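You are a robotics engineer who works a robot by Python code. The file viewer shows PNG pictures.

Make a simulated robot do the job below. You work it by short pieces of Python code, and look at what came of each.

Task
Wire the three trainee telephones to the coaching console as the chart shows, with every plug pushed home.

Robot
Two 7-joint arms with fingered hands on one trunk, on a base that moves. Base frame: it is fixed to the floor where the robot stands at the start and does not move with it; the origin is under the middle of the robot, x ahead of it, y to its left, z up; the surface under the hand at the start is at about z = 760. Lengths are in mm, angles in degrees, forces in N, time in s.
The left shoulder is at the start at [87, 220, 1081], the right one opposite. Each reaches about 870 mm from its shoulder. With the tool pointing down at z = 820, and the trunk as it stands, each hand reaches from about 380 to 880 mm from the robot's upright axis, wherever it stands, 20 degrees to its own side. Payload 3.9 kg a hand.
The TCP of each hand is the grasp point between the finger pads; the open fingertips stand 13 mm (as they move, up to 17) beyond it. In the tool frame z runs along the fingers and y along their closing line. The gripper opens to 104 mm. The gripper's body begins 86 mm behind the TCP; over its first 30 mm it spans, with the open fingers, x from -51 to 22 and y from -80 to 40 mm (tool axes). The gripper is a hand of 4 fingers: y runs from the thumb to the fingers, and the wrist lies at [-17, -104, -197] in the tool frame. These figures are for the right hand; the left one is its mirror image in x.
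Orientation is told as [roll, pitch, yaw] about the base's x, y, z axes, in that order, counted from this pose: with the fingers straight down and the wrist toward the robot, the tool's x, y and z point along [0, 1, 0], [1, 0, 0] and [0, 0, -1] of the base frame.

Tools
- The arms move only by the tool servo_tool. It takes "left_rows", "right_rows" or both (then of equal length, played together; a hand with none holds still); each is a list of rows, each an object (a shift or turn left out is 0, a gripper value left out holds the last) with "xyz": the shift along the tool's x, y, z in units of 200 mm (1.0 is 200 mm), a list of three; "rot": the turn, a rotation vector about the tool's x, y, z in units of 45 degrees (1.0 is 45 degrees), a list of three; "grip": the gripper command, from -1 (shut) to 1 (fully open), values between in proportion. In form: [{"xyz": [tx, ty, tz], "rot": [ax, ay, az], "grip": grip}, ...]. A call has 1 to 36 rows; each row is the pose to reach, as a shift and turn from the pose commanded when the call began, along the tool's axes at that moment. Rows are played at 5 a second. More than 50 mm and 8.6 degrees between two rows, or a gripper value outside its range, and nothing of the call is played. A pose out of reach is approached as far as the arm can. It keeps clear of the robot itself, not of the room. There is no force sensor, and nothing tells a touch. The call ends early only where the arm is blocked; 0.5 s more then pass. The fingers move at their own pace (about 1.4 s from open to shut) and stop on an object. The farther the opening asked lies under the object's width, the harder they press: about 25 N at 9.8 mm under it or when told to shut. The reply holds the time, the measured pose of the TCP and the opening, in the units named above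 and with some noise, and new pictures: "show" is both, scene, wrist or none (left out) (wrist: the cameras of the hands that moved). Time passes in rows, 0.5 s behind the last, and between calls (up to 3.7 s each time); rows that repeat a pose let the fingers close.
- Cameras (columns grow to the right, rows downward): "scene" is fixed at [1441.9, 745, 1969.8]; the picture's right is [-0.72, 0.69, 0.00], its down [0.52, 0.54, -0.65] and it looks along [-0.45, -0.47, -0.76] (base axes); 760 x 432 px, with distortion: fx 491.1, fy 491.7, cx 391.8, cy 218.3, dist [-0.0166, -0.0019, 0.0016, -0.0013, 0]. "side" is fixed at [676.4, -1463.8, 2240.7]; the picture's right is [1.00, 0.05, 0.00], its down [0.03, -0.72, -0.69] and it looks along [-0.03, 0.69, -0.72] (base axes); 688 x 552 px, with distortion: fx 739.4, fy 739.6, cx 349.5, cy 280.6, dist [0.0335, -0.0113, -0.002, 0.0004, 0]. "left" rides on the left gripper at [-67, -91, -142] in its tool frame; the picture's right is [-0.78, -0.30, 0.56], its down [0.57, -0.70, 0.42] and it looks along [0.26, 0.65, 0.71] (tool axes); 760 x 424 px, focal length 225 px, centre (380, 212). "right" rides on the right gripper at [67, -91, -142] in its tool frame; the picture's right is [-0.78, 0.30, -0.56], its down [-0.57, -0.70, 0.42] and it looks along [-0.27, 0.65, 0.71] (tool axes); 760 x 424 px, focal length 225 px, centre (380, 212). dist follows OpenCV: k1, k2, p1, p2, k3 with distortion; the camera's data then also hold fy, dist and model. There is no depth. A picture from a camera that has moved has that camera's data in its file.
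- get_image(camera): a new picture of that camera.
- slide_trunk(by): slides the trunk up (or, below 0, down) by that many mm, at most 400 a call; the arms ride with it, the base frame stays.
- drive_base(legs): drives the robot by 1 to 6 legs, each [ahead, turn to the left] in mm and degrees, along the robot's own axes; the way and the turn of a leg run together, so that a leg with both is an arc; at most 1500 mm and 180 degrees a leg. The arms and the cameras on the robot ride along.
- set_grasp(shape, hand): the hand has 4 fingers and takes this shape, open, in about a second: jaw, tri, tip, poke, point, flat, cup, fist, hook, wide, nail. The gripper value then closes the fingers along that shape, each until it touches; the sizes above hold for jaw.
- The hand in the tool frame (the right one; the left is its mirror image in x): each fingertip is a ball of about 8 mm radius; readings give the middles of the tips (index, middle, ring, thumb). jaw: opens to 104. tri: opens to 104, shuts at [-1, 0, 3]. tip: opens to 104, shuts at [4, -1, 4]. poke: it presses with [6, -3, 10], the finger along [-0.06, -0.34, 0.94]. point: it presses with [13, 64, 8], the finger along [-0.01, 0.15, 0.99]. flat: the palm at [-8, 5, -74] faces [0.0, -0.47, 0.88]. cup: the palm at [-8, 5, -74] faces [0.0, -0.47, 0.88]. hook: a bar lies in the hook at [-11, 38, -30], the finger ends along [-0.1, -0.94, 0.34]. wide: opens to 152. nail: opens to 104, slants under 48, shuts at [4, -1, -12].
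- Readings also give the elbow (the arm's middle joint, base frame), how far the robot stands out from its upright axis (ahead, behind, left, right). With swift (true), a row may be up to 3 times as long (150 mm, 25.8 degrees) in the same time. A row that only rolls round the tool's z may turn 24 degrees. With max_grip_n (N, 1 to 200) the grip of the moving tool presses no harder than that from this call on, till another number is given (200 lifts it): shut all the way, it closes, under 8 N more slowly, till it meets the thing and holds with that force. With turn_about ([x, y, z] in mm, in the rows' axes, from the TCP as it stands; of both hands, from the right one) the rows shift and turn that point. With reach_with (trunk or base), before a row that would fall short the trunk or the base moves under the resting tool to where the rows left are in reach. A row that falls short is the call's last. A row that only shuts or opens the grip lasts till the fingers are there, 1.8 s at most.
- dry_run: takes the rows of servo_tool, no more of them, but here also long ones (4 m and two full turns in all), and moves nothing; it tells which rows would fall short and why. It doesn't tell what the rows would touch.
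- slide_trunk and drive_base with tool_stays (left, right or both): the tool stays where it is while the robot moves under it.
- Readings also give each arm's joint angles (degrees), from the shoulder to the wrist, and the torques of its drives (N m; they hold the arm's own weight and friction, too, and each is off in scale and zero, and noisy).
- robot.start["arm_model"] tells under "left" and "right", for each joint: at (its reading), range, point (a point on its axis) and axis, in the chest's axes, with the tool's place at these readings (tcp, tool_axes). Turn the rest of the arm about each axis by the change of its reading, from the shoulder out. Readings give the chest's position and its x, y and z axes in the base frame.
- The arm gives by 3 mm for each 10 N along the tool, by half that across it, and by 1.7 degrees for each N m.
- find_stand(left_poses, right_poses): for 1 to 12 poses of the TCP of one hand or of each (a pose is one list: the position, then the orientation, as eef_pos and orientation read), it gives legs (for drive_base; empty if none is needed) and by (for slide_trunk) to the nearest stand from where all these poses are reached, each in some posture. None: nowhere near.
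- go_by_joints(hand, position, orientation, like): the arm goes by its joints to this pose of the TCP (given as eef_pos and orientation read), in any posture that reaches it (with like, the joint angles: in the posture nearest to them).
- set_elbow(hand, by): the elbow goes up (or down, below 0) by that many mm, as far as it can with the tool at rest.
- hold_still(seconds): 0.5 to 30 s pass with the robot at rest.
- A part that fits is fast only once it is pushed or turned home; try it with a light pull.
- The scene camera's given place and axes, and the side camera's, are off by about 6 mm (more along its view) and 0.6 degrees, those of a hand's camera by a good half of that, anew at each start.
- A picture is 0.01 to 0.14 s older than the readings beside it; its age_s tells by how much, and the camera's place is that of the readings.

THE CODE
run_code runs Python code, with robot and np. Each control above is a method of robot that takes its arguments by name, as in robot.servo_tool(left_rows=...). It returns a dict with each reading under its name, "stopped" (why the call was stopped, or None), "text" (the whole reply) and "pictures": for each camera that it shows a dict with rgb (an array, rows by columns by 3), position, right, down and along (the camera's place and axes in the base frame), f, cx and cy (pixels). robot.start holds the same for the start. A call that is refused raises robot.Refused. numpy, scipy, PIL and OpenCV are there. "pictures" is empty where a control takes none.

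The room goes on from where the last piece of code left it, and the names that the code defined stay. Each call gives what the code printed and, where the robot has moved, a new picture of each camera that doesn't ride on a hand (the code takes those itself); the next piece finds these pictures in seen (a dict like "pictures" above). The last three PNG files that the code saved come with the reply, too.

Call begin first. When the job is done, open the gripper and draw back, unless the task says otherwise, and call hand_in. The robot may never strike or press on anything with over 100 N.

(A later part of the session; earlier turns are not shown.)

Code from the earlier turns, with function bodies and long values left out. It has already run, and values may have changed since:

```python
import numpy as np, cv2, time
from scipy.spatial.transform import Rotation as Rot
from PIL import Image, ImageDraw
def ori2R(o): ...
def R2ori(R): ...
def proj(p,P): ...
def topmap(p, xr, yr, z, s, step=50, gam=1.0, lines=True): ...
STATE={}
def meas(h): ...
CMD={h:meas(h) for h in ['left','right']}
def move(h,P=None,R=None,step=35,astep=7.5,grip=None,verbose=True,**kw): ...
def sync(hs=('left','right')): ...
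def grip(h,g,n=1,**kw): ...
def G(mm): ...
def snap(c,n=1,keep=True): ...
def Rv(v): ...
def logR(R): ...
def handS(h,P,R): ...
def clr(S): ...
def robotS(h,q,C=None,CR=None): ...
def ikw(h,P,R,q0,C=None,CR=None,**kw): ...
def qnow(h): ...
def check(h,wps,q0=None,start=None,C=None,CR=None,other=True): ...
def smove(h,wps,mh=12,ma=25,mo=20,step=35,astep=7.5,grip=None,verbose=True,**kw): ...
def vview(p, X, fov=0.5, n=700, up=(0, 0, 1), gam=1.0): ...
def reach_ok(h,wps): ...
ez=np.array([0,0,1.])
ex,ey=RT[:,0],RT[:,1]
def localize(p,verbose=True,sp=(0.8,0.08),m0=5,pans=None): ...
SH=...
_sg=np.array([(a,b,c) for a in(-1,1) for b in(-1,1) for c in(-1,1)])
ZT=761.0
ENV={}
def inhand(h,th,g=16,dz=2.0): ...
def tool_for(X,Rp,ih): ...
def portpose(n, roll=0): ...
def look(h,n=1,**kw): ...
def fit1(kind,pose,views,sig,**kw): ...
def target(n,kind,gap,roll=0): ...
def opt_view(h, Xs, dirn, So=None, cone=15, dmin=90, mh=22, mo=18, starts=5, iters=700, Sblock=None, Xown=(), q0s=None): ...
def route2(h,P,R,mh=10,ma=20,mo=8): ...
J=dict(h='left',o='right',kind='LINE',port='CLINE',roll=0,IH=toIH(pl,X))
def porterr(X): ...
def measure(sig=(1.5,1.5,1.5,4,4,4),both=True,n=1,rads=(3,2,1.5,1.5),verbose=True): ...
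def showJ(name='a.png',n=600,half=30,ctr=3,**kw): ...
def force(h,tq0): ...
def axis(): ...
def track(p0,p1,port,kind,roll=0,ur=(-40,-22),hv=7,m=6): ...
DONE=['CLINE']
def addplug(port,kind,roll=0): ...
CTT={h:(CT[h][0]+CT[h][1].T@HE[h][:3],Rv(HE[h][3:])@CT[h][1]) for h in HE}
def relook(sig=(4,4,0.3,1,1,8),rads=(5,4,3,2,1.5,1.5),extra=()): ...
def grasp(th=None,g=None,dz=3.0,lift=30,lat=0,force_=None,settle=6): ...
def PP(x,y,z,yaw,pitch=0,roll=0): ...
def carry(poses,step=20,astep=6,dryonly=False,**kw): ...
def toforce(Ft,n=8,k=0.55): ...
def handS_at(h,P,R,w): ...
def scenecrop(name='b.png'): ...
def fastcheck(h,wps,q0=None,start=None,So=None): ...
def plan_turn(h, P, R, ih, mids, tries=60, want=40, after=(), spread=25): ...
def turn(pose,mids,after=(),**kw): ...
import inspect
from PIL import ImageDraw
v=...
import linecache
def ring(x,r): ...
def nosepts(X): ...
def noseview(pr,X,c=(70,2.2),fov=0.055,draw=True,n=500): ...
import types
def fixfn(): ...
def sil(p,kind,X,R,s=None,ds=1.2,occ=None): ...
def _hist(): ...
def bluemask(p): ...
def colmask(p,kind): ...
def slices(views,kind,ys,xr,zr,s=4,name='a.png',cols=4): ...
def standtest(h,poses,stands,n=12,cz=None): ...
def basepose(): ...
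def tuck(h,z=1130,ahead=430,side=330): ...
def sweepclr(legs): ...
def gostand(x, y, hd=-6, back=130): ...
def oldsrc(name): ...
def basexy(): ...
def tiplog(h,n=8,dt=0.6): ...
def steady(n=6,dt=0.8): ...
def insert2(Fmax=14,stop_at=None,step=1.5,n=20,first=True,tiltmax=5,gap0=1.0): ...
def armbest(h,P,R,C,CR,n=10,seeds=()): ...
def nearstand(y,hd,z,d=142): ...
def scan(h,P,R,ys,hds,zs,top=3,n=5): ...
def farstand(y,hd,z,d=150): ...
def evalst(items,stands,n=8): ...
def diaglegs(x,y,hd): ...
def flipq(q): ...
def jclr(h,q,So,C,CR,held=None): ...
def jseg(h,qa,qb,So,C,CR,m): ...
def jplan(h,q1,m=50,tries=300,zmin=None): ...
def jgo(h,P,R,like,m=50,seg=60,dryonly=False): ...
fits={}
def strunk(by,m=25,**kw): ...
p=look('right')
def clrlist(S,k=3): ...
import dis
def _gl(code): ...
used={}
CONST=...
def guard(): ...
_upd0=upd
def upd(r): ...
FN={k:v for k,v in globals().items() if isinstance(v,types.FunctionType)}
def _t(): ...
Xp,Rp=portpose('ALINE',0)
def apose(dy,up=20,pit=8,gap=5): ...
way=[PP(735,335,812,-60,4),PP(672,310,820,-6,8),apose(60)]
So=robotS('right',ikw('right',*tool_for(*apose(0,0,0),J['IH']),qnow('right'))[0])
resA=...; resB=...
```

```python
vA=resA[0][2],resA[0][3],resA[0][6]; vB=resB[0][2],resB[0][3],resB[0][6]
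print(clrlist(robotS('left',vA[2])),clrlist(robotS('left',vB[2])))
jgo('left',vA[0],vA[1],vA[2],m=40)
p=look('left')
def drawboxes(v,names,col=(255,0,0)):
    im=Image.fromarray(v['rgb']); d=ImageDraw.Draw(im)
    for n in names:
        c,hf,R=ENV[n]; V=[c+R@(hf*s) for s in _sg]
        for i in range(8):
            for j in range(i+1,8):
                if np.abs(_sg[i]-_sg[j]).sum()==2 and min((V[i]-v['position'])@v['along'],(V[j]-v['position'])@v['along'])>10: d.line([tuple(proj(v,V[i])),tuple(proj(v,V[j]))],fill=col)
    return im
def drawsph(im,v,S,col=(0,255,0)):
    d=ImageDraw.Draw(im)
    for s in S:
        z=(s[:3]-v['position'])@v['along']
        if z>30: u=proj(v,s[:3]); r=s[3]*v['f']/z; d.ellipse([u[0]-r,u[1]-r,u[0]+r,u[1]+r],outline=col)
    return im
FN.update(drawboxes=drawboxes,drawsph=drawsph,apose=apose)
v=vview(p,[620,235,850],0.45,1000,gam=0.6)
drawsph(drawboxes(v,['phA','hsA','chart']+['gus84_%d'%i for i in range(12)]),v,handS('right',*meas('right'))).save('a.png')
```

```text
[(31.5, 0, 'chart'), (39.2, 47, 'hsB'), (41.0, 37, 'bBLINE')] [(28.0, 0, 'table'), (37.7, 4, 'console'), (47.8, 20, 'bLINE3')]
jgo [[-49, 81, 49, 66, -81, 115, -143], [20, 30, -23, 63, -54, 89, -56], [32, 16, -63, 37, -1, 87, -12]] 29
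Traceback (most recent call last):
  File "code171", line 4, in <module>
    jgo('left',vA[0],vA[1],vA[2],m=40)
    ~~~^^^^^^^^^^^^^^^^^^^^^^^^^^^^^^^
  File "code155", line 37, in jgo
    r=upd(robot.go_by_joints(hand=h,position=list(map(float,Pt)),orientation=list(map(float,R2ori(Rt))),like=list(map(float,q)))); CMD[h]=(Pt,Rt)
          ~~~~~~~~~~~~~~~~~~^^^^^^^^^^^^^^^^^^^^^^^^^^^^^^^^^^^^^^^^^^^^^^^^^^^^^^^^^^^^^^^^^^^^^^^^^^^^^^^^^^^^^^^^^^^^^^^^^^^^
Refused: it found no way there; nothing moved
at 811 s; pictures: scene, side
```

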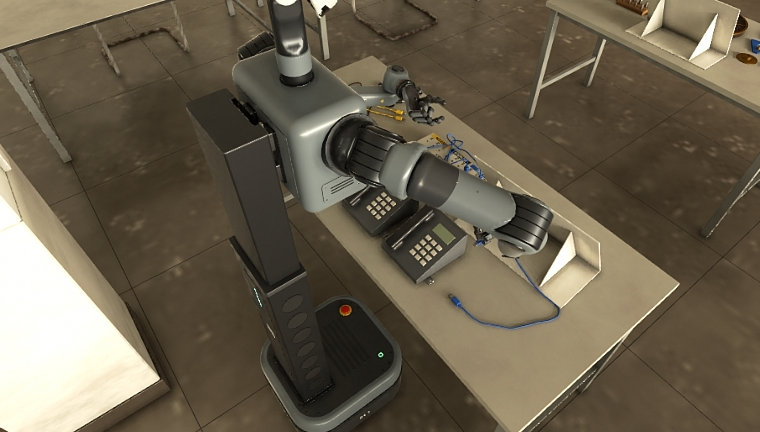

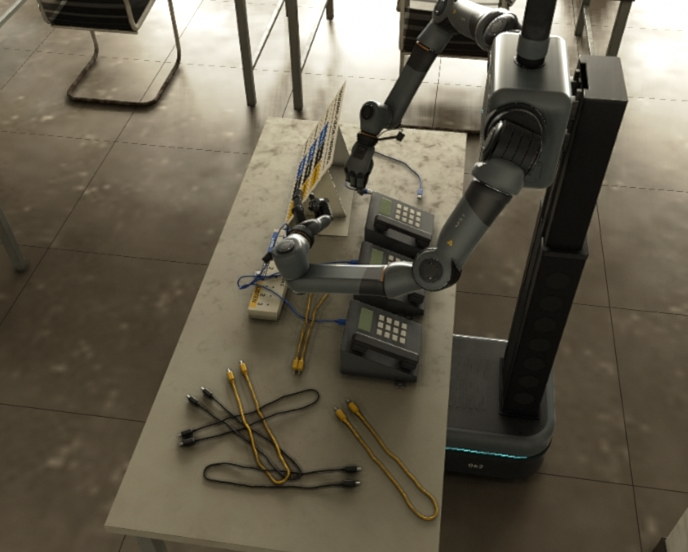

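```python
def drawboxes(v,names,col=(255,0,0)):
    im=Image.fromarray(v['rgb']); d=ImageDraw.Draw(im)
    for n in names:
        c,hf,R=ENV[n]; V=[c+R@(hf*s) for s in _sg]
        for i in range(8):
            for j in range(i+1,8):
                if np.abs(_sg[i]-_sg[j]).sum()==2 and min((V[i]-v['position'])@v['along'],(V[j]-v['position'])@v['along'])>10: d.line([tuple(proj(v,V[i])),tuple(proj(v,V[j]))],fill=col)
    return im
def drawsph(im,v,S,col=(0,255,0)):
    d=ImageDraw.Draw(im)
    for s in S:
        z=(s[:3]-v['position'])@v['along']
        if z>30: u=proj(v,s[:3]); r=s[3]*v['f']/z; d.ellipse([u[0]-r,u[1]-r,u[0]+r,u[1]+r],outline=col)
    return im
src=oldsrc('jgo')[-1][1].replace("            r=upd(robot.go_by_joints(hand=h,position=list(map(float,Pt)),orientation=list(map(float,R2ori(Rt))),like=list(map(float,q)))); CMD[h]=(Pt,Rt)",
"""            try: r=upd(robot.go_by_joints(hand=h,position=list(map(float,Pt)),orientation=list(map(float,R2ori(Rt))),like=list(map(float,q)))); CMD[h]=(Pt,Rt)
            except robot.Refused:
                qs=qnow(h); w=[(C+CR@f[0],CR@f[1]) for f in [fk(h,qs+(q-qs)*s) for s in np.linspace(0,1,6)[1:-1]]]+[(Pt,Rt)]; print('   rows instead'); r=smove(h,w,mh=min(m,20),ma=20,mo=10,verbose=False)""")
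exec(src); FN.update(jgo=jgo,drawboxes=drawboxes,drawsph=drawsph,apose=apose)
print(qnow('left')); w=route2('left',vA[0],vA[1]); print(None if w is None else check('left',w))
smove('left',w,mh=10,ma=20,mo=8,step=25,verbose=False)
p=look('left')
v=vview(p,[620,235,850],0.45,1000,gam=0.6)
drawsph(drawboxes(v,['phA','hsA','chart']+['gus84_%d'%i for i in range(12)]),v,handS('right',*meas('right'))).save('a.png')
```

```text
[ 19.9  30.8 -23.   63.4 -53.4  89.  -56.4]
{'hand': (31.5, 0, 'chart'), 'arm': (32.5, 8, 'hsB'), 'marg': 23, 'ikerr': np.float64(0.0), 'other': 153, 'self': 72, 'q': array([ 27.,   6., -32.,  31., -32.,  92.,  -4.])}
loc 253 left {'A': 13} out 4 med 0.11 d [-0.36  0.07 -0.13  0.03 -0.02 -0.  ]
at 816 s; pictures: scene, side, a.png
```

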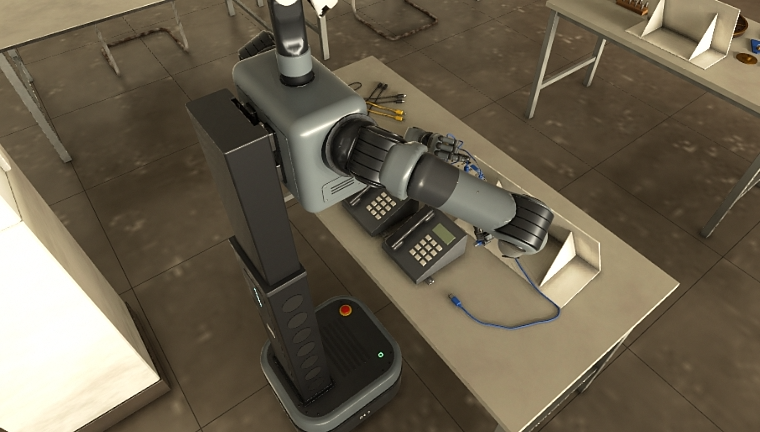

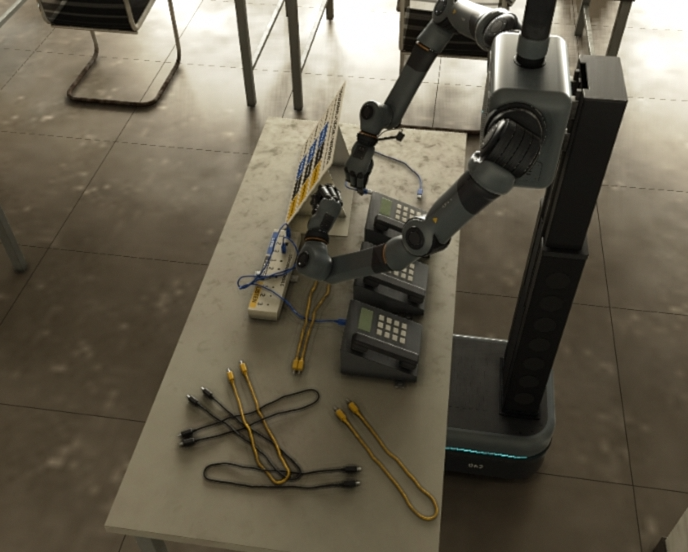

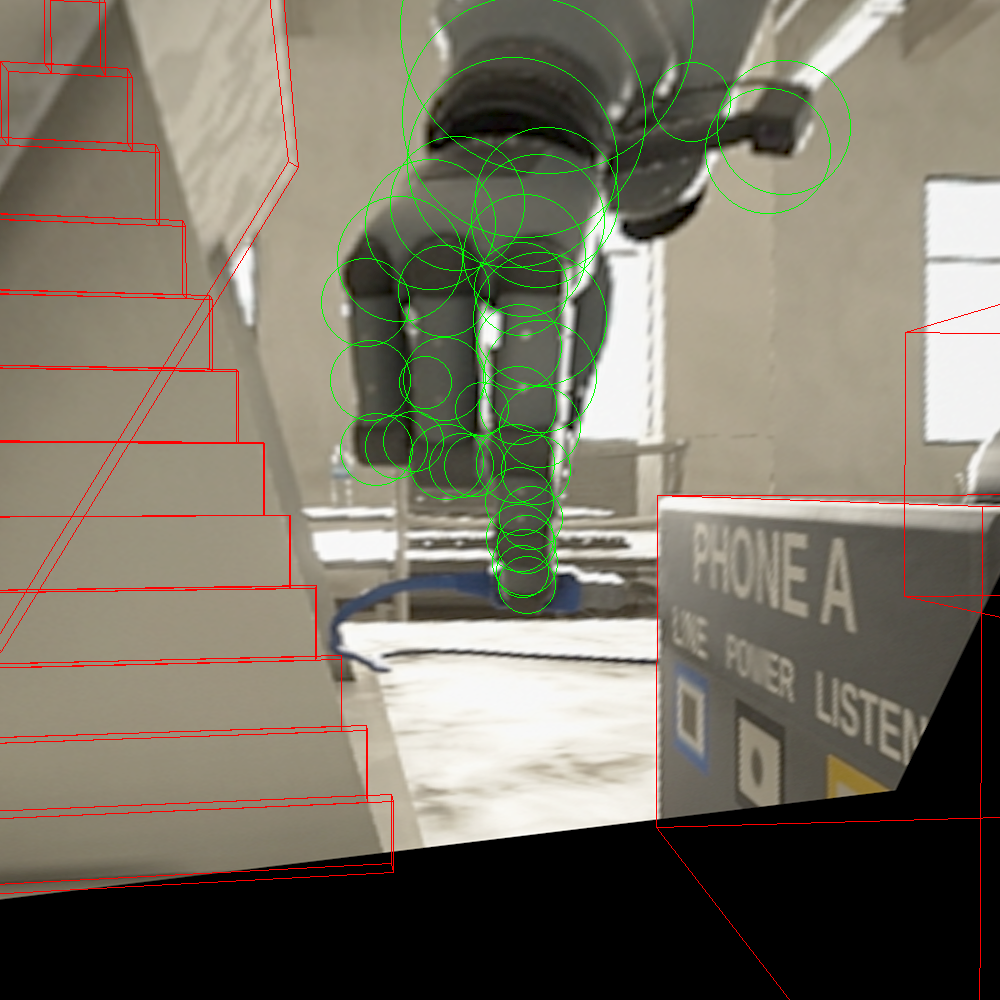

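```python
carry([apose(30),apose(0)],step=7,mh=8,ma=15,verbose=False); carry([apose(0,8,3,5)],step=5,astep=3,mh=4,ma=15,verbose=False)
measure(sig=(2,1.0,2,2,3,2),rads=(4,3,2,1.5,1.5))
p=J['vs'][1]; v=vview(p,[625,225,830],0.25,800,gam=0.6); drawsph(drawboxes(v,['phA']),v,handS('right',*meas('right'))[:0]).save('b.png'); showJ(n=700,half=32,ctr=0)
```

```text
loc 254 right {'tB': 2, 'tA': 2, 'kB': 9, 'kA': 12} out 4 med 0.14 d [ 1.17 -0.42  0.31  0.05  0.01 -0.1 ]
loc 255 left {'A': 12} out 3 med 0.12 d [-0.61 -0.08  0.1   0.   -0.07  0.02]
fit LINE [(254, 17, 27), (255, 51, 87)] dx [ 0.71  0.87  1.57  1.33 -4.85 -2.21] sd [0.11 0.12 0.07 1.14 0.21 0.66] {}
   TIP (in, y, z) [-4.    1.71 12.48] ANG [ 1.45 -1.89 -2.43] fingers [  8.4  10.5   4.7  -1.2 -12.7   3.4] perr [-0.25  1.62  0.39]
at 820 s; pictures: scene, side, b.png, a.png
```

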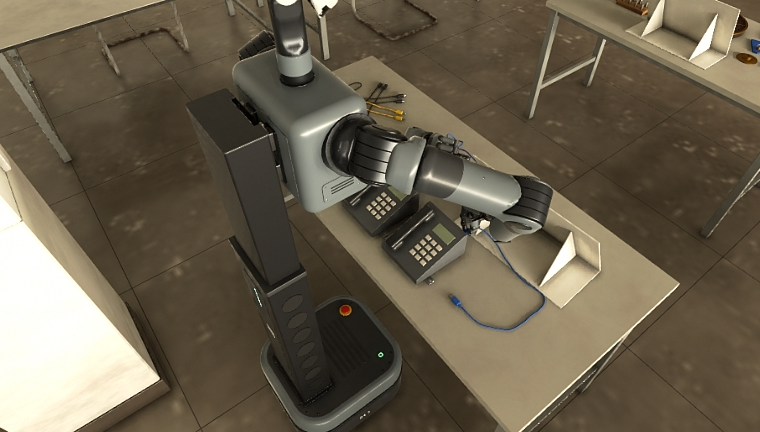

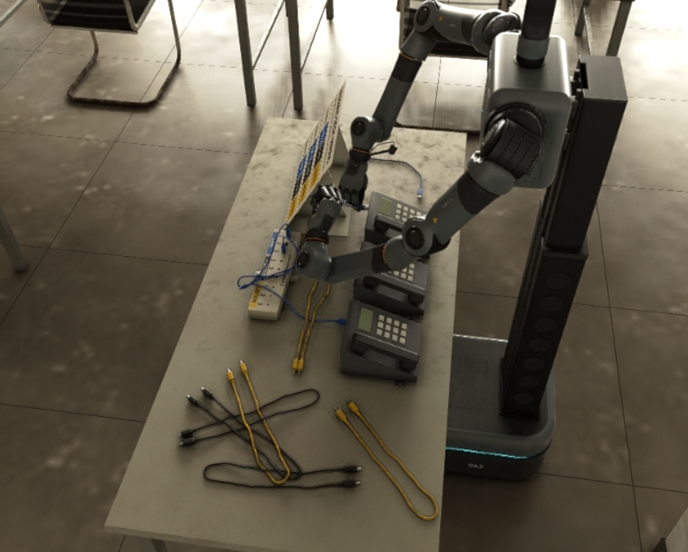

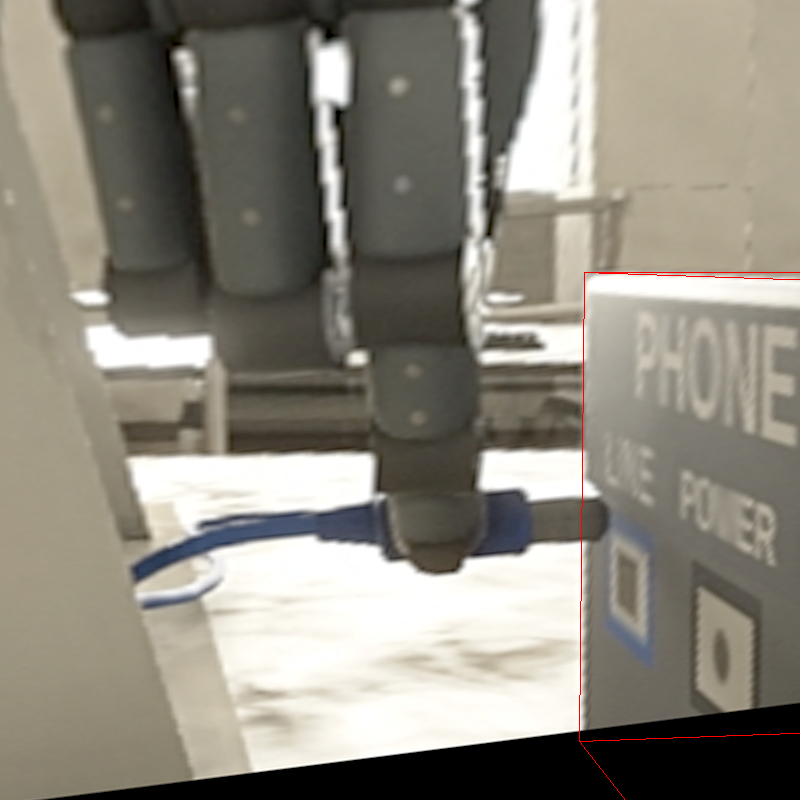

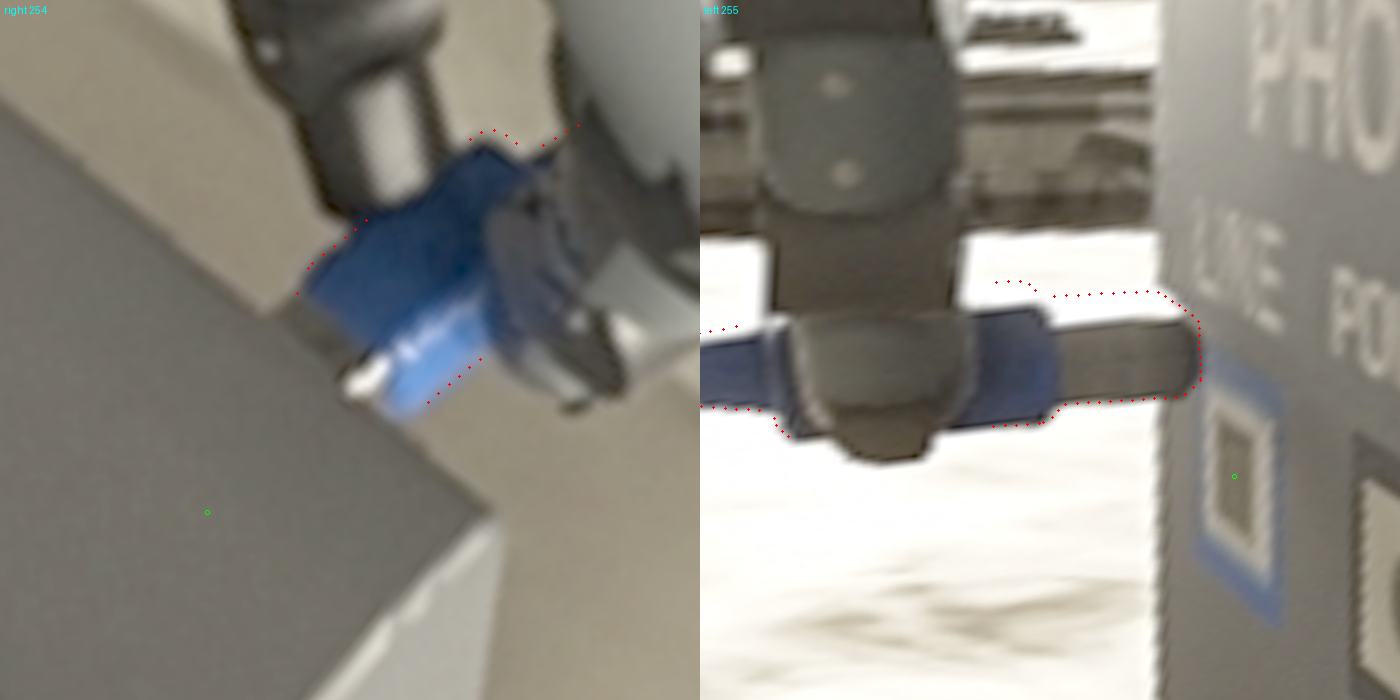

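```python
def correct2(gap,want=(0,0,0),mh=1,gain=1.0):
    # aim at the port with a wished residual angle (roll, pitch, yaw in the port's axes)
    h=J['h']; X=J['X']; Xt,Rt=target(J['port'],J['kind'],gap,J['roll']); ln=SH[J['kind']]['ln']; tt=Xt+Rt[:,0]*ln; Rw=Rt@Rv(list(want))
    dR=Rot.from_rotvec((logR(Rw@X[1].T) if J['kind']=='LINE' else np.cross(X[1][:,0],Rw[:,0]))*gain).as_matrix()
    Pc,Rc=CMD[h]; P,R=tt+dR@(Pc-X[0]-X[1][:,0]*ln),dR@Rc; c=check(h,[(P,R)])
    print('   there',clrlist(handS(h,P,R),2),'arm',c['arm'],'other',c['other'],'home',clrlist(handS(h,P+Rt[:,0]*(gap+ln),R),2))
    if c['hand'][0]<mh or c['other']<3: raise RuntimeError('correct clearance')
    move(h,P,R,step=4,astep=2,verbose=False)
FN['correct2']=correct2
correct2(3,want=(0,-3,0)); upd(robot.hold_still(seconds=1.0))
measure(sig=(1.5,1.0,1.5,1,2,1.5),rads=(3,2,1.5,1.5),n=3); showJ(n=700,half=24,ctr=4)
```

```text
there [(7.8, 22, 'gus84_3'), (11.6, 28, 'gus84_6')] arm (35.2, 9, 'chart') other 117 home [(0.4, 13, 'phA'), (22.1, 21, 'gus84_3')]
loc 256 right {'tB': 1, 'kB': 8, 'kA': 12} out 7 med 0.13 d [ 0.78 -0.3   0.38  0.07  0.   -0.01]
loc 257 left {'A': 12} out 0 med 0.11 d [-0.28  0.33 -0.11  0.01 -0.02 -0.01]
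fit LINE [(256, 7, 13), (257, 50, 97)] dx [ 0.42  0.34  0.03  1.38 -0.39 -0.05] sd [0.14 0.22 0.07 0.77 0.21 0.79] {}
   TIP (in, y, z) [-2.6   0.13 -0.4 ] ANG [ 1.28 -3.54  0.03] fingers [  8.4  10.5   4.7  -1.2 -12.7   3.4] perr [-0.81  2.12 -0.32]
at 823 s; pictures: scene, side, a.png
```

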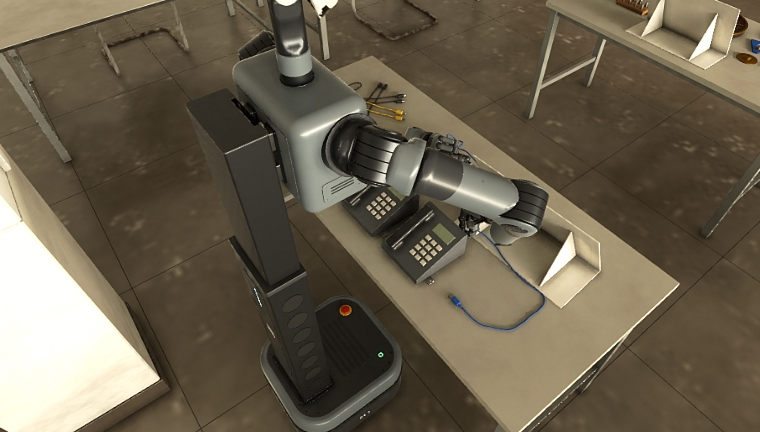

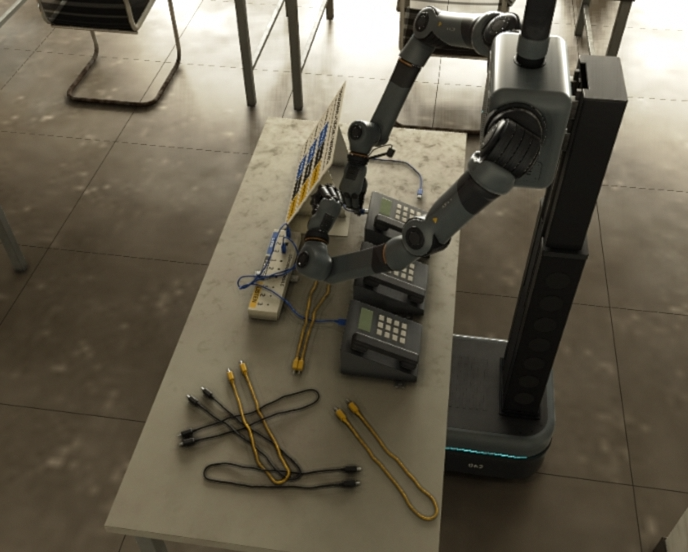

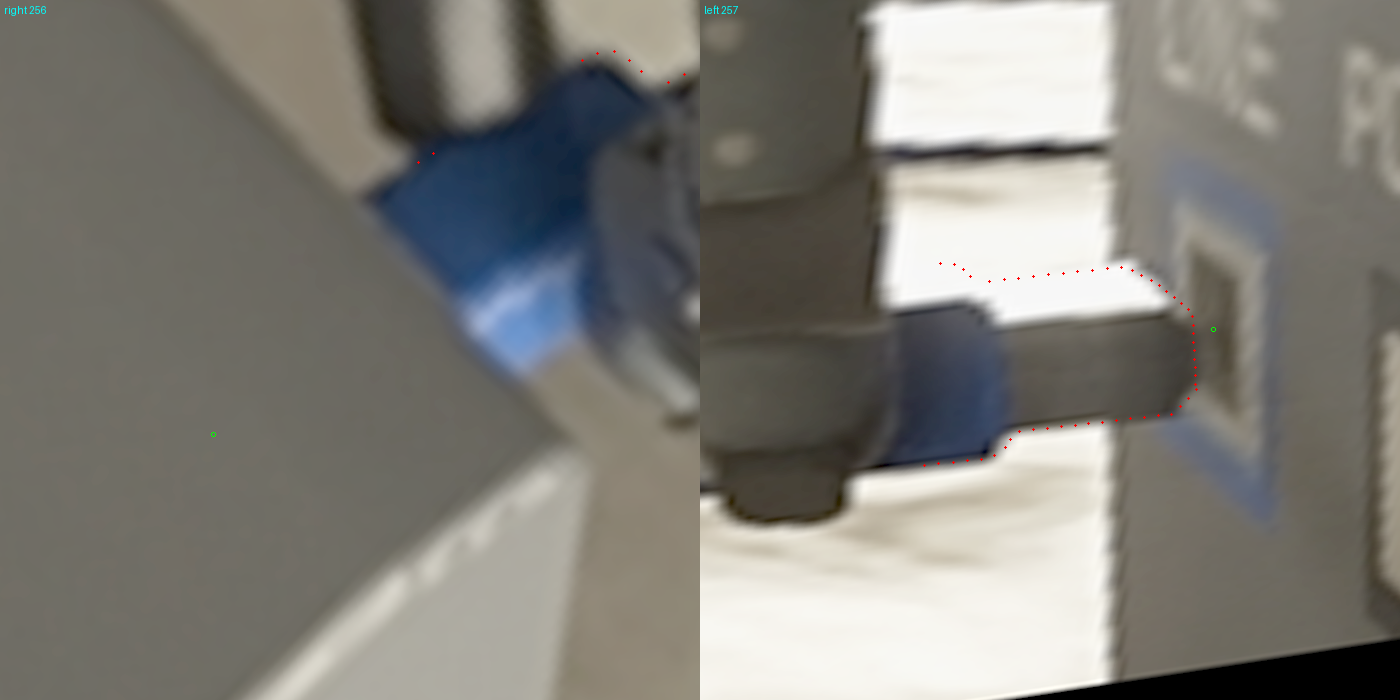

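```python
print(insert2(stop_at=5,n=7,tiltmax=7)); showJ(n=700,half=26,ctr=-2)
```

```text
adv 1.5 F [0.1 0.6 0.9] rigid [0.8 0.1 0.2] fit [1.1 0.1 0.3] [ 2.9 -3.7  0.2] thumb [-1.2, -12.7, 3.4] 8.1
adv 3.0 F [ 0.5 -0.   0.3] rigid [2.2 0.3 0. ] fit [2.4 0.5 0. ] [ 4.4 -3.6  0.7] thumb [-1.2, -12.7, 3.4] 8.1
adv 4.5 F [2.1 0.1 0.6] rigid [3.1 0.2 0.1] fit [3.1 1.1 0. ] [ 4.3 -3.1  1.4] thumb [-1.2, -12.7, 3.4] 8.1
adv 6.0 F [3.9 0.5 1.3] rigid [3.7 0.3 1.5] fit [3.9 1.2 0. ] [ 4.1 -0.8  1.8] thumb [-1.2, -12.7, 3.4] 8.1
adv 7.5 F [5.3 1.4 1.3] rigid [4.8 0.9 1.3] fit [ 4.8  1.8 -0. ] [ 4.  -0.8  1.5] thumb [-1.2, -12.7, 3.4] 8.1
adv 9.0 F [6.1 1.3 1. ] rigid [5.3 0.7 1.3] fit [ 4.7  2.3 -0.2] [ 3.9 -0.2  2.4] thumb [-1.2, -12.7, 3.4] 8.2
adv 10.5 F [5.9 1.4 1.1] rigid [7.5 1.1 1.6] fit [ 6.5  4.2 -0.6] [3.9 1.1 4.4] thumb [-1.2, -12.7, 3.4] 8.2
True
at 832 s; pictures: scene, side, a.png
```

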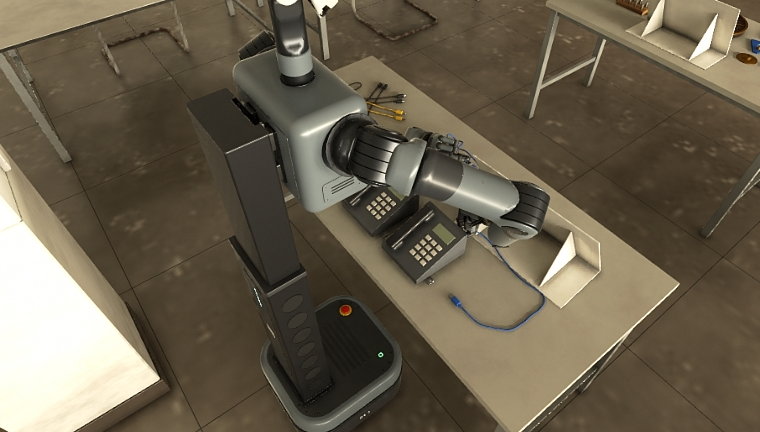

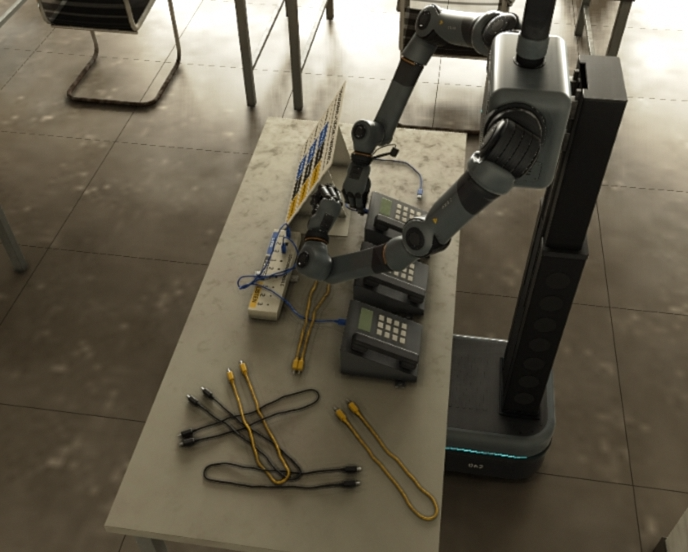

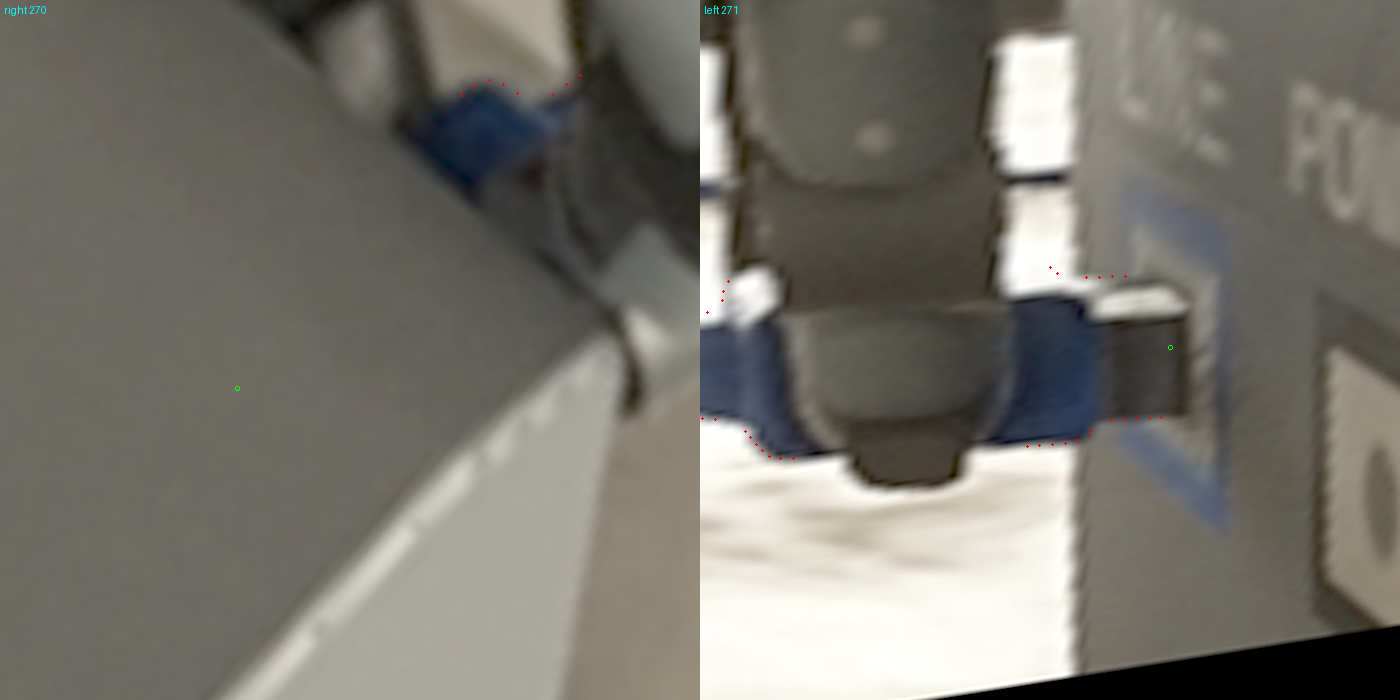

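```python
def pushhome(Fmax=15,step=1.8,n=12,steer=(1,1),cams=None,sig=(1.5,0.3,0.3,1,1.5,1.5)):
    h=J['h']; ln=SH[J['kind']]['ln']; Xp,Rp=portpose(J['port'],J['roll']); cams=cams or (h,J['o']); tip,ang=porterr(J['X']); d=tip[0]; Fp=0
    for k in range(n):
        lat=np.clip(np.radians([ang[2],-ang[1]])*20*0.6,-0.7,0.7)*np.array(steer); lat=np.clip(J['lat']+lat,-4,4)-J['lat']; J['lat']+=lat
        move(h,CMD[h][0]+Rp@[step,*lat],step=1.2,verbose=False); J['adv']+=step
        upd(robot.hold_still(seconds=0.5)); F=J['F']=Rp.T@force(h,J['tq0']); vs=[localize(snap(c),False) for c in cams]; J['pics'].append(vs)
        Rq=Rp@Rv([0,ang[1]*steer[1]*0.7,ang[2]*steer[0]*0.7]) if J['kind']=='LINE' else Rp@Rv([ang[0],ang[1]*steer[1]*0.7,ang[2]*steer[0]*0.7]); cands=[]
        d0=min(d+step*0.5+(1.5 if F[0]<Fp-1 else 0),ln)
        X=fit1(J['kind'],(Xp+Rq[:,0]*(d0-ln),Rq),vs,sig,rads=(3,2,1.5,1.25),verbose=False); J['X']=X; J['vs']=vs; tip,ang=porterr(X); d=tip[0]; Fp=F[0]
        print('adv %.1f F'%J['adv'],F.round(1),'fit',tip.round(1),ang.round(1),'thumb',STATE[h+'_fingertips'][3],STATE[h+'_finger_gap'],'clr',clrlist(handS(h,*meas(h)),1))
        if np.linalg.norm(ang[1:])>7: print('TILT'); return False
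        if F[0]>=Fmax: return d>ln-1.3
        if d>ln-1.0 and F[0]>Fmax*0.7: return True
    return False
FN['pushhome']=pushhome
def tiltback(deg):
    h=J['h']; Pc,Rc=CMD[h]; t=np.array(STATE[h+'_fingertips'])[[0,3]].mean(0); c=Pc+Rc@t; Rp=axis(); dR=Rv(list(-Rp[:,1]*deg)); P,R=c+dR@(Pc-c),dR@Rc
    print('tilt',clrlist(handS(h,P,R),3)); move(h,P,R,step=2,astep=1.5,verbose=False)
FN['tiltback']=tiltback
Xp,Rp=portpose('ALINE',0); move('right',CMD['right'][0]+Rp@[0,-1.2,0],step=1,verbose=False); J['X']=(Xp-Rp[:,0]*6.5,Rp)
tq=np.array(STATE['right_joint torques']); tiltback(4); grip('right',-1,1,max_grip_n=21); upd(robot.hold_still(seconds=0.5)); print((Rp.T@force('right',J['tq0'])).round(1))
J['tq0']=J['tq0']+np.array(STATE['right_joint torques'])-tq
print(pushhome(Fmax=16,steer=(0,1),cams=('left',))); showJ(n=700,half=26,ctr=-6)
```

```text
tilt [(7.9, 12, 'phA'), (15.1, 35, 'chart'), (16.8, 22, 'gus84_3')]
[4.1 0.8 1. ]
adv 12.3 F [7.6 0.3 1. ] fit [ 7.6 -0.3  0.1] [ 1.2 -0.1 -0.6] thumb [-1.1, -11.1, 2.6] 7.9 clr [(8.9, 12, 'phA')]
adv 14.1 F [9.8 0.6 1.1] fit [ 8.  -0.3  0.2] [ 1.   0.2 -0.8] thumb [-1.1, -11.1, 2.6] 8.3 clr [(9.3, 12, 'phA')]
adv 15.9 F [12.1  0.6  1.9] fit [ 8.4 -0.3  0.1] [ 1.1  0.6 -0.9] thumb [-1.1, -11.1, 2.6] 8.4 clr [(8.6, 12, 'phA')]
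adv 17.7 F [13.6  0.4  2.1] fit [ 8.9 -0.3  0. ] [ 0.7  1.  -0.8] thumb [-1.1, -11.1, 2.6] 8.3 clr [(7.2, 12, 'phA')]
adv 19.5 F [14.8  0.9  1.4] fit [ 8.8  0.3 -0.2] [0.7 1.1 0.7] thumb [-1.1, -11.1, 2.6] 8.3 clr [(6.2, 12, 'phA')]
adv 21.3 F [12.2 -0.3 -0.3] fit [13.2  0.3 -0.3] [0.6 0.8 0.7] thumb [-0.4, -12.8, 2.2] 8.3 clr [(2.1, 12, 'phA')]
True
at 842 s; pictures: scene, side, a.png
```

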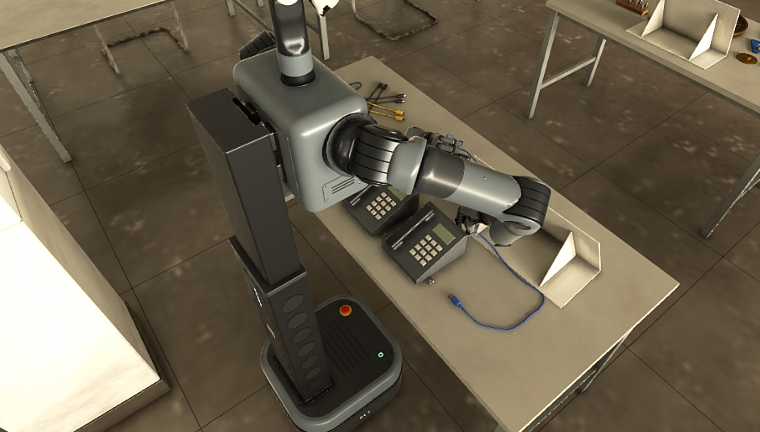

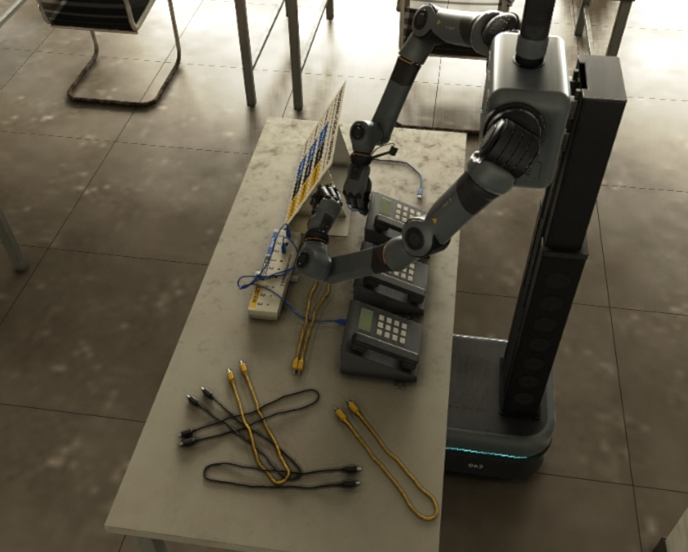

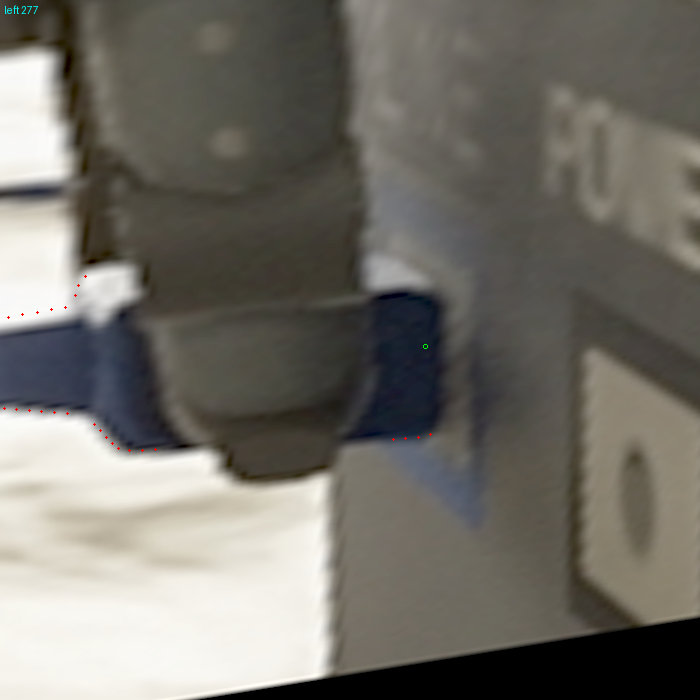

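```python
def pulltest(pull=6,cam=None):
    h=J['h']; cam=cam or J['o']; F=toforce(0); upd(robot.hold_still(seconds=0.5)); a=localize(snap(cam),False)
    F=toforce(-pull); upd(robot.hold_still(seconds=0.5)); b=localize(snap(cam),False)
    print('pull',F.round(1),'moved',track(a,b,J['port'],J['kind'],J['roll'])); toforce(-0.5); return a,b
def verify(cams):
    Xp,Rp=portpose(J['port'],J['roll']); upd(robot.hold_still(seconds=0.5)); vs=[localize(snap(c,2),False) for c in cams]
    X=fit1(J['kind'],(Xp-Rp[:,0]*0.5,Rp),vs,(1.5,0.3,0.3,1.5 if J['kind']=='LINE' else 8,1,1),rads=(2,1.5,1.25)); print('SEATED gap %.2f'%((X[0]-Xp)@Rp[:,0]),porterr(X))
    J['vs']=vs; J['X']=X
    if J['port'] not in DONE: DONE.append(J['port'])
    addplug(J['port'],J['kind'],J['roll']); showJ(n=600,half=26,ctr=-12)
FN.update(pulltest=pulltest,verify=verify)
pulltest(6); grip('right',G(23),2)
Pc,Rc=CMD['right']; Rp=axis(); Rf=Rv(list(Rp[:,1]*11))@Rc
w=[(Pc-ex*5+ez*6,Rv(list(Rp[:,1]*3))@Rc),(Pc-ex*12+ez*24,Rf),(Pc-ex*12+ez*26+ey*60,Rf),(Pc+ex*30+ez*60+ey*110,Rf)]
for P_,R_ in w: print(clrlist(handS('right',P_,R_),2))
print(check('right',w),reach_ok('right',w))
```

```text
pull [-5.1 -2.4 -1. ] moved (np.float64(-0.375), 0.99)
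[(10.4, 12, 'phA'), (15.6, 21, 'gus84_3')]
[(15.8, 11, 'phA'), (20.5, 21, 'gus84_4')]
[(25.2, 1, 'phA'), (36.1, 21, 'gus84_4')]
[(44.3, 2, 'phA'), (85.0, 34, 'chart')]
{'hand': (10.4, 12, 'phA'), 'arm': (38.8, 9, 'chart'), 'marg': 34, 'ikerr': np.float64(0.3), 'other': 105, 'self': 217, 'q': array([  44.,   84., -100.,  101.,  -18.,   20.,   60.])} True
at 849 s; pictures: scene, side
```

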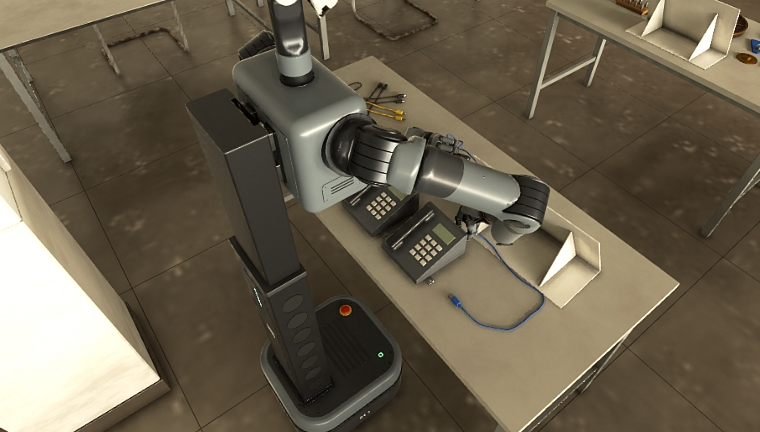

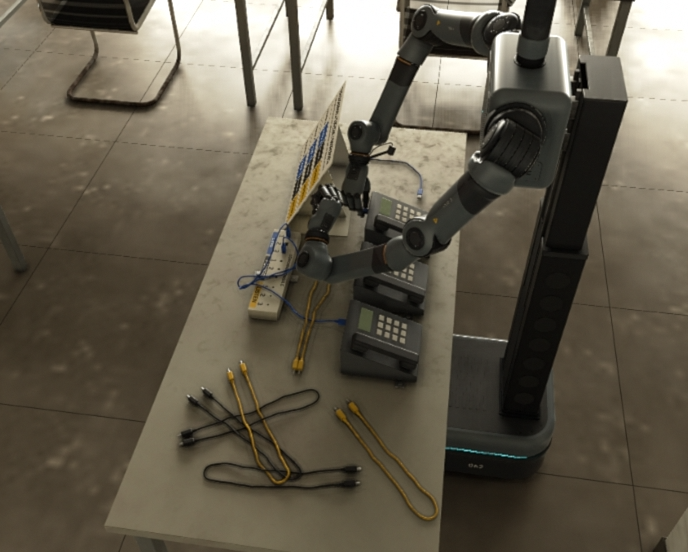

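```python
smove('right',w[:2],mh=4,ma=15,step=5,astep=3,verbose=False); smove('right',w[2:],mh=8,ma=15,step=12,verbose=False)
verify(('left',))
pose=fits['B3b']; P,R=tool_for(*pose,inhand('right',35,20,3))
w=[(np.array([730,380,880.]),Rot.from_rotvec(logR(R@CMD['right'][1].T)*0.5).as_matrix()@CMD['right'][1]),(P+[5,25,60],R)]; print(check('right',w),reach_ok('right',w))
```

```text
fit LINE [(280, 59, 97)] dx [ 0.48 -0.01 -0.01  2.15 -0.39  0.33] sd [0.16 0.29 0.08 0.64 0.27 0.88] {}
SEATED gap -0.02 (array([12.98,  0.13,  0.16]), array([ 2.15, -0.39,  0.33]))
{'hand': (50.4, 2, 'phA'), 'arm': (129.8, 9, 'chart'), 'marg': 12, 'ikerr': np.float64(0.0), 'other': 213, 'self': 188, 'q': array([-54.,  48.,  -7., 118.,  43., -13.,  44.])} True
at 854 s; pictures: scene, side, a.png
```

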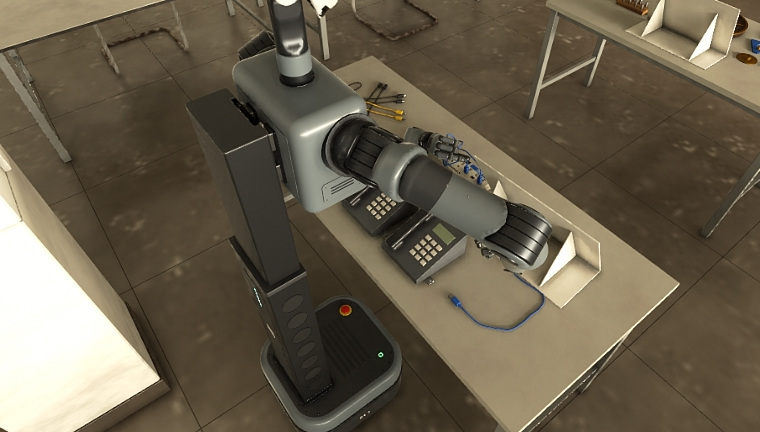

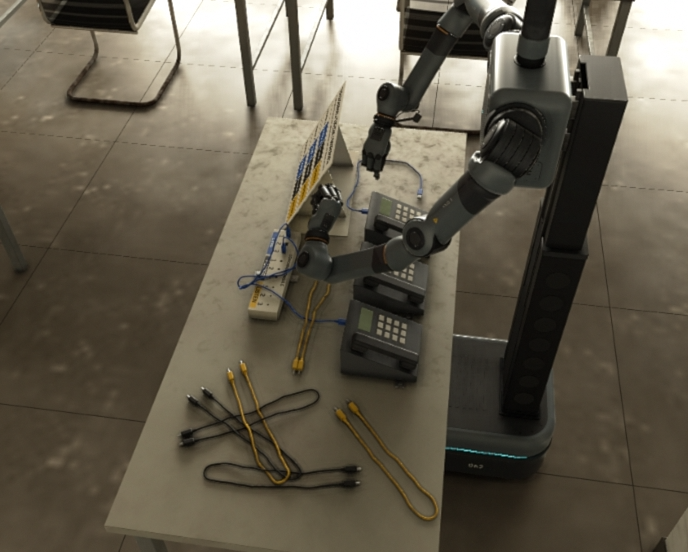

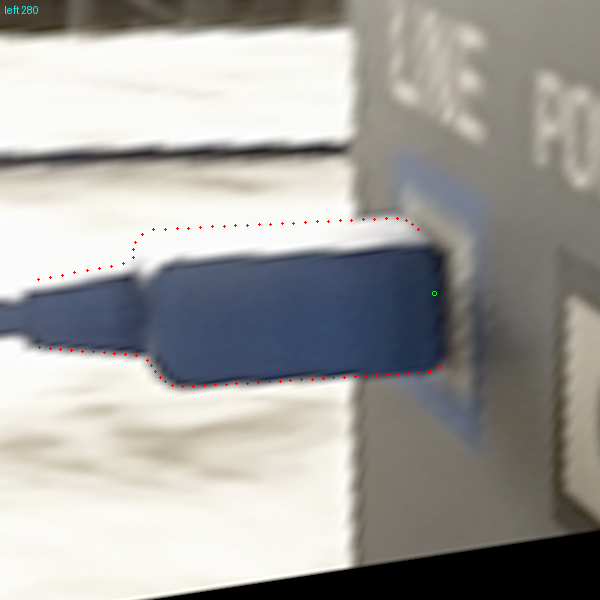

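```python
smove('right',w,verbose=False)
def _t():
    for th in (30,34,38):
        for g in (16,20):
          for dz in (2.8,):
            ih=inhand('right',th,g,dz); P,R=tool_for(*portpose('LINE2',180),ih); P1,R1=tool_for(*fits['B3b'],ih)
            print(th,g,'port',clrlist(handS('right',P,R),4),'up20',clrlist(handS('right',P+ez*20,R)[25:],1),'pick',clrlist(handS('right',P1,R1)[15:],1))
_t()
J.clear(); J.update(h='right',o='left',kind='LINE',th=34,g=19,pose=fits['B3b']); p=look('right',verbose=False)
topmap(p,(760,880),(290,410),ZT+6,6,20,gam=0.65,lines=False).save('b.png')
relook(sig=(6,6,0.3,1,1,15),rads=(8,6,4,3,2,1.5))
```

```text
30 16 port [(-4.4, 1, 'pLINE3'), (-1.7, 9, 'pLINE1'), (2.0, 1, 'bLINE3'), (5.1, 9, 'bLINE1')] up20 [(13.1, 12, 'phA')] pick [(8.6, 6, 'table')]
30 20 port [(-4.4, 1, 'pLINE3'), (-1.7, 9, 'pLINE1'), (0.7, 1, 'bLINE3'), (3.7, 9, 'bLINE1')] up20 [(13.1, 12, 'phA')] pick [(8.6, 6, 'table')]
34 16 port [(-4.6, 1, 'pLINE3'), (-1.8, 9, 'pLINE1'), (1.4, 2, 'bLINE3'), (4.8, 9, 'bLINE1')] up20 [(13.3, 12, 'phA')] pick [(4.7, 6, 'table')]
34 20 port [(-4.6, 1, 'pLINE3'), (-1.8, 9, 'pLINE1'), (0.5, 1, 'bLINE3'), (3.4, 9, 'bLINE1')] up20 [(13.3, 12, 'phA')] pick [(4.7, 6, 'table')]
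38 16 port [(-4.8, 1, 'pLINE3'), (-2.0, 9, 'pLINE1'), (0.7, 2, 'bLINE3'), (4.4, 9, 'bLINE1')] up20 [(8.2, 9, 'chart')] pick [(0.8, 6, 'table')]
38 20 port [(-4.8, 1, 'pLINE3'), (-2.0, 9, 'pLINE1'), (0.3, 1, 'bLINE3'), (3.2, 9, 'bLINE1')] up20 [(6.2, 9, 'chart')] pick [(0.8, 6, 'table')]
loc 282 right {'tA': 1, 'kA': 12} out 3 med 0.15 d [ 0.89 -0.92 -0.17 -0.03  0.    0.04]
fit LINE [(282, 48, 78)] dx [ 1.19  1.55 -0.12 -0.93  0.06 11.55] sd [0.23 0.15 0.3  0.96 0.99 0.7 ] {}
plug [814.7 337.6 766.6] [ -0.69  -0.18 -97.48] q [-53.9  48.3  -7.4 117.8  41.6 -11.5  45.4]
at 858 s; pictures: scene, side, b.png, a.png
```

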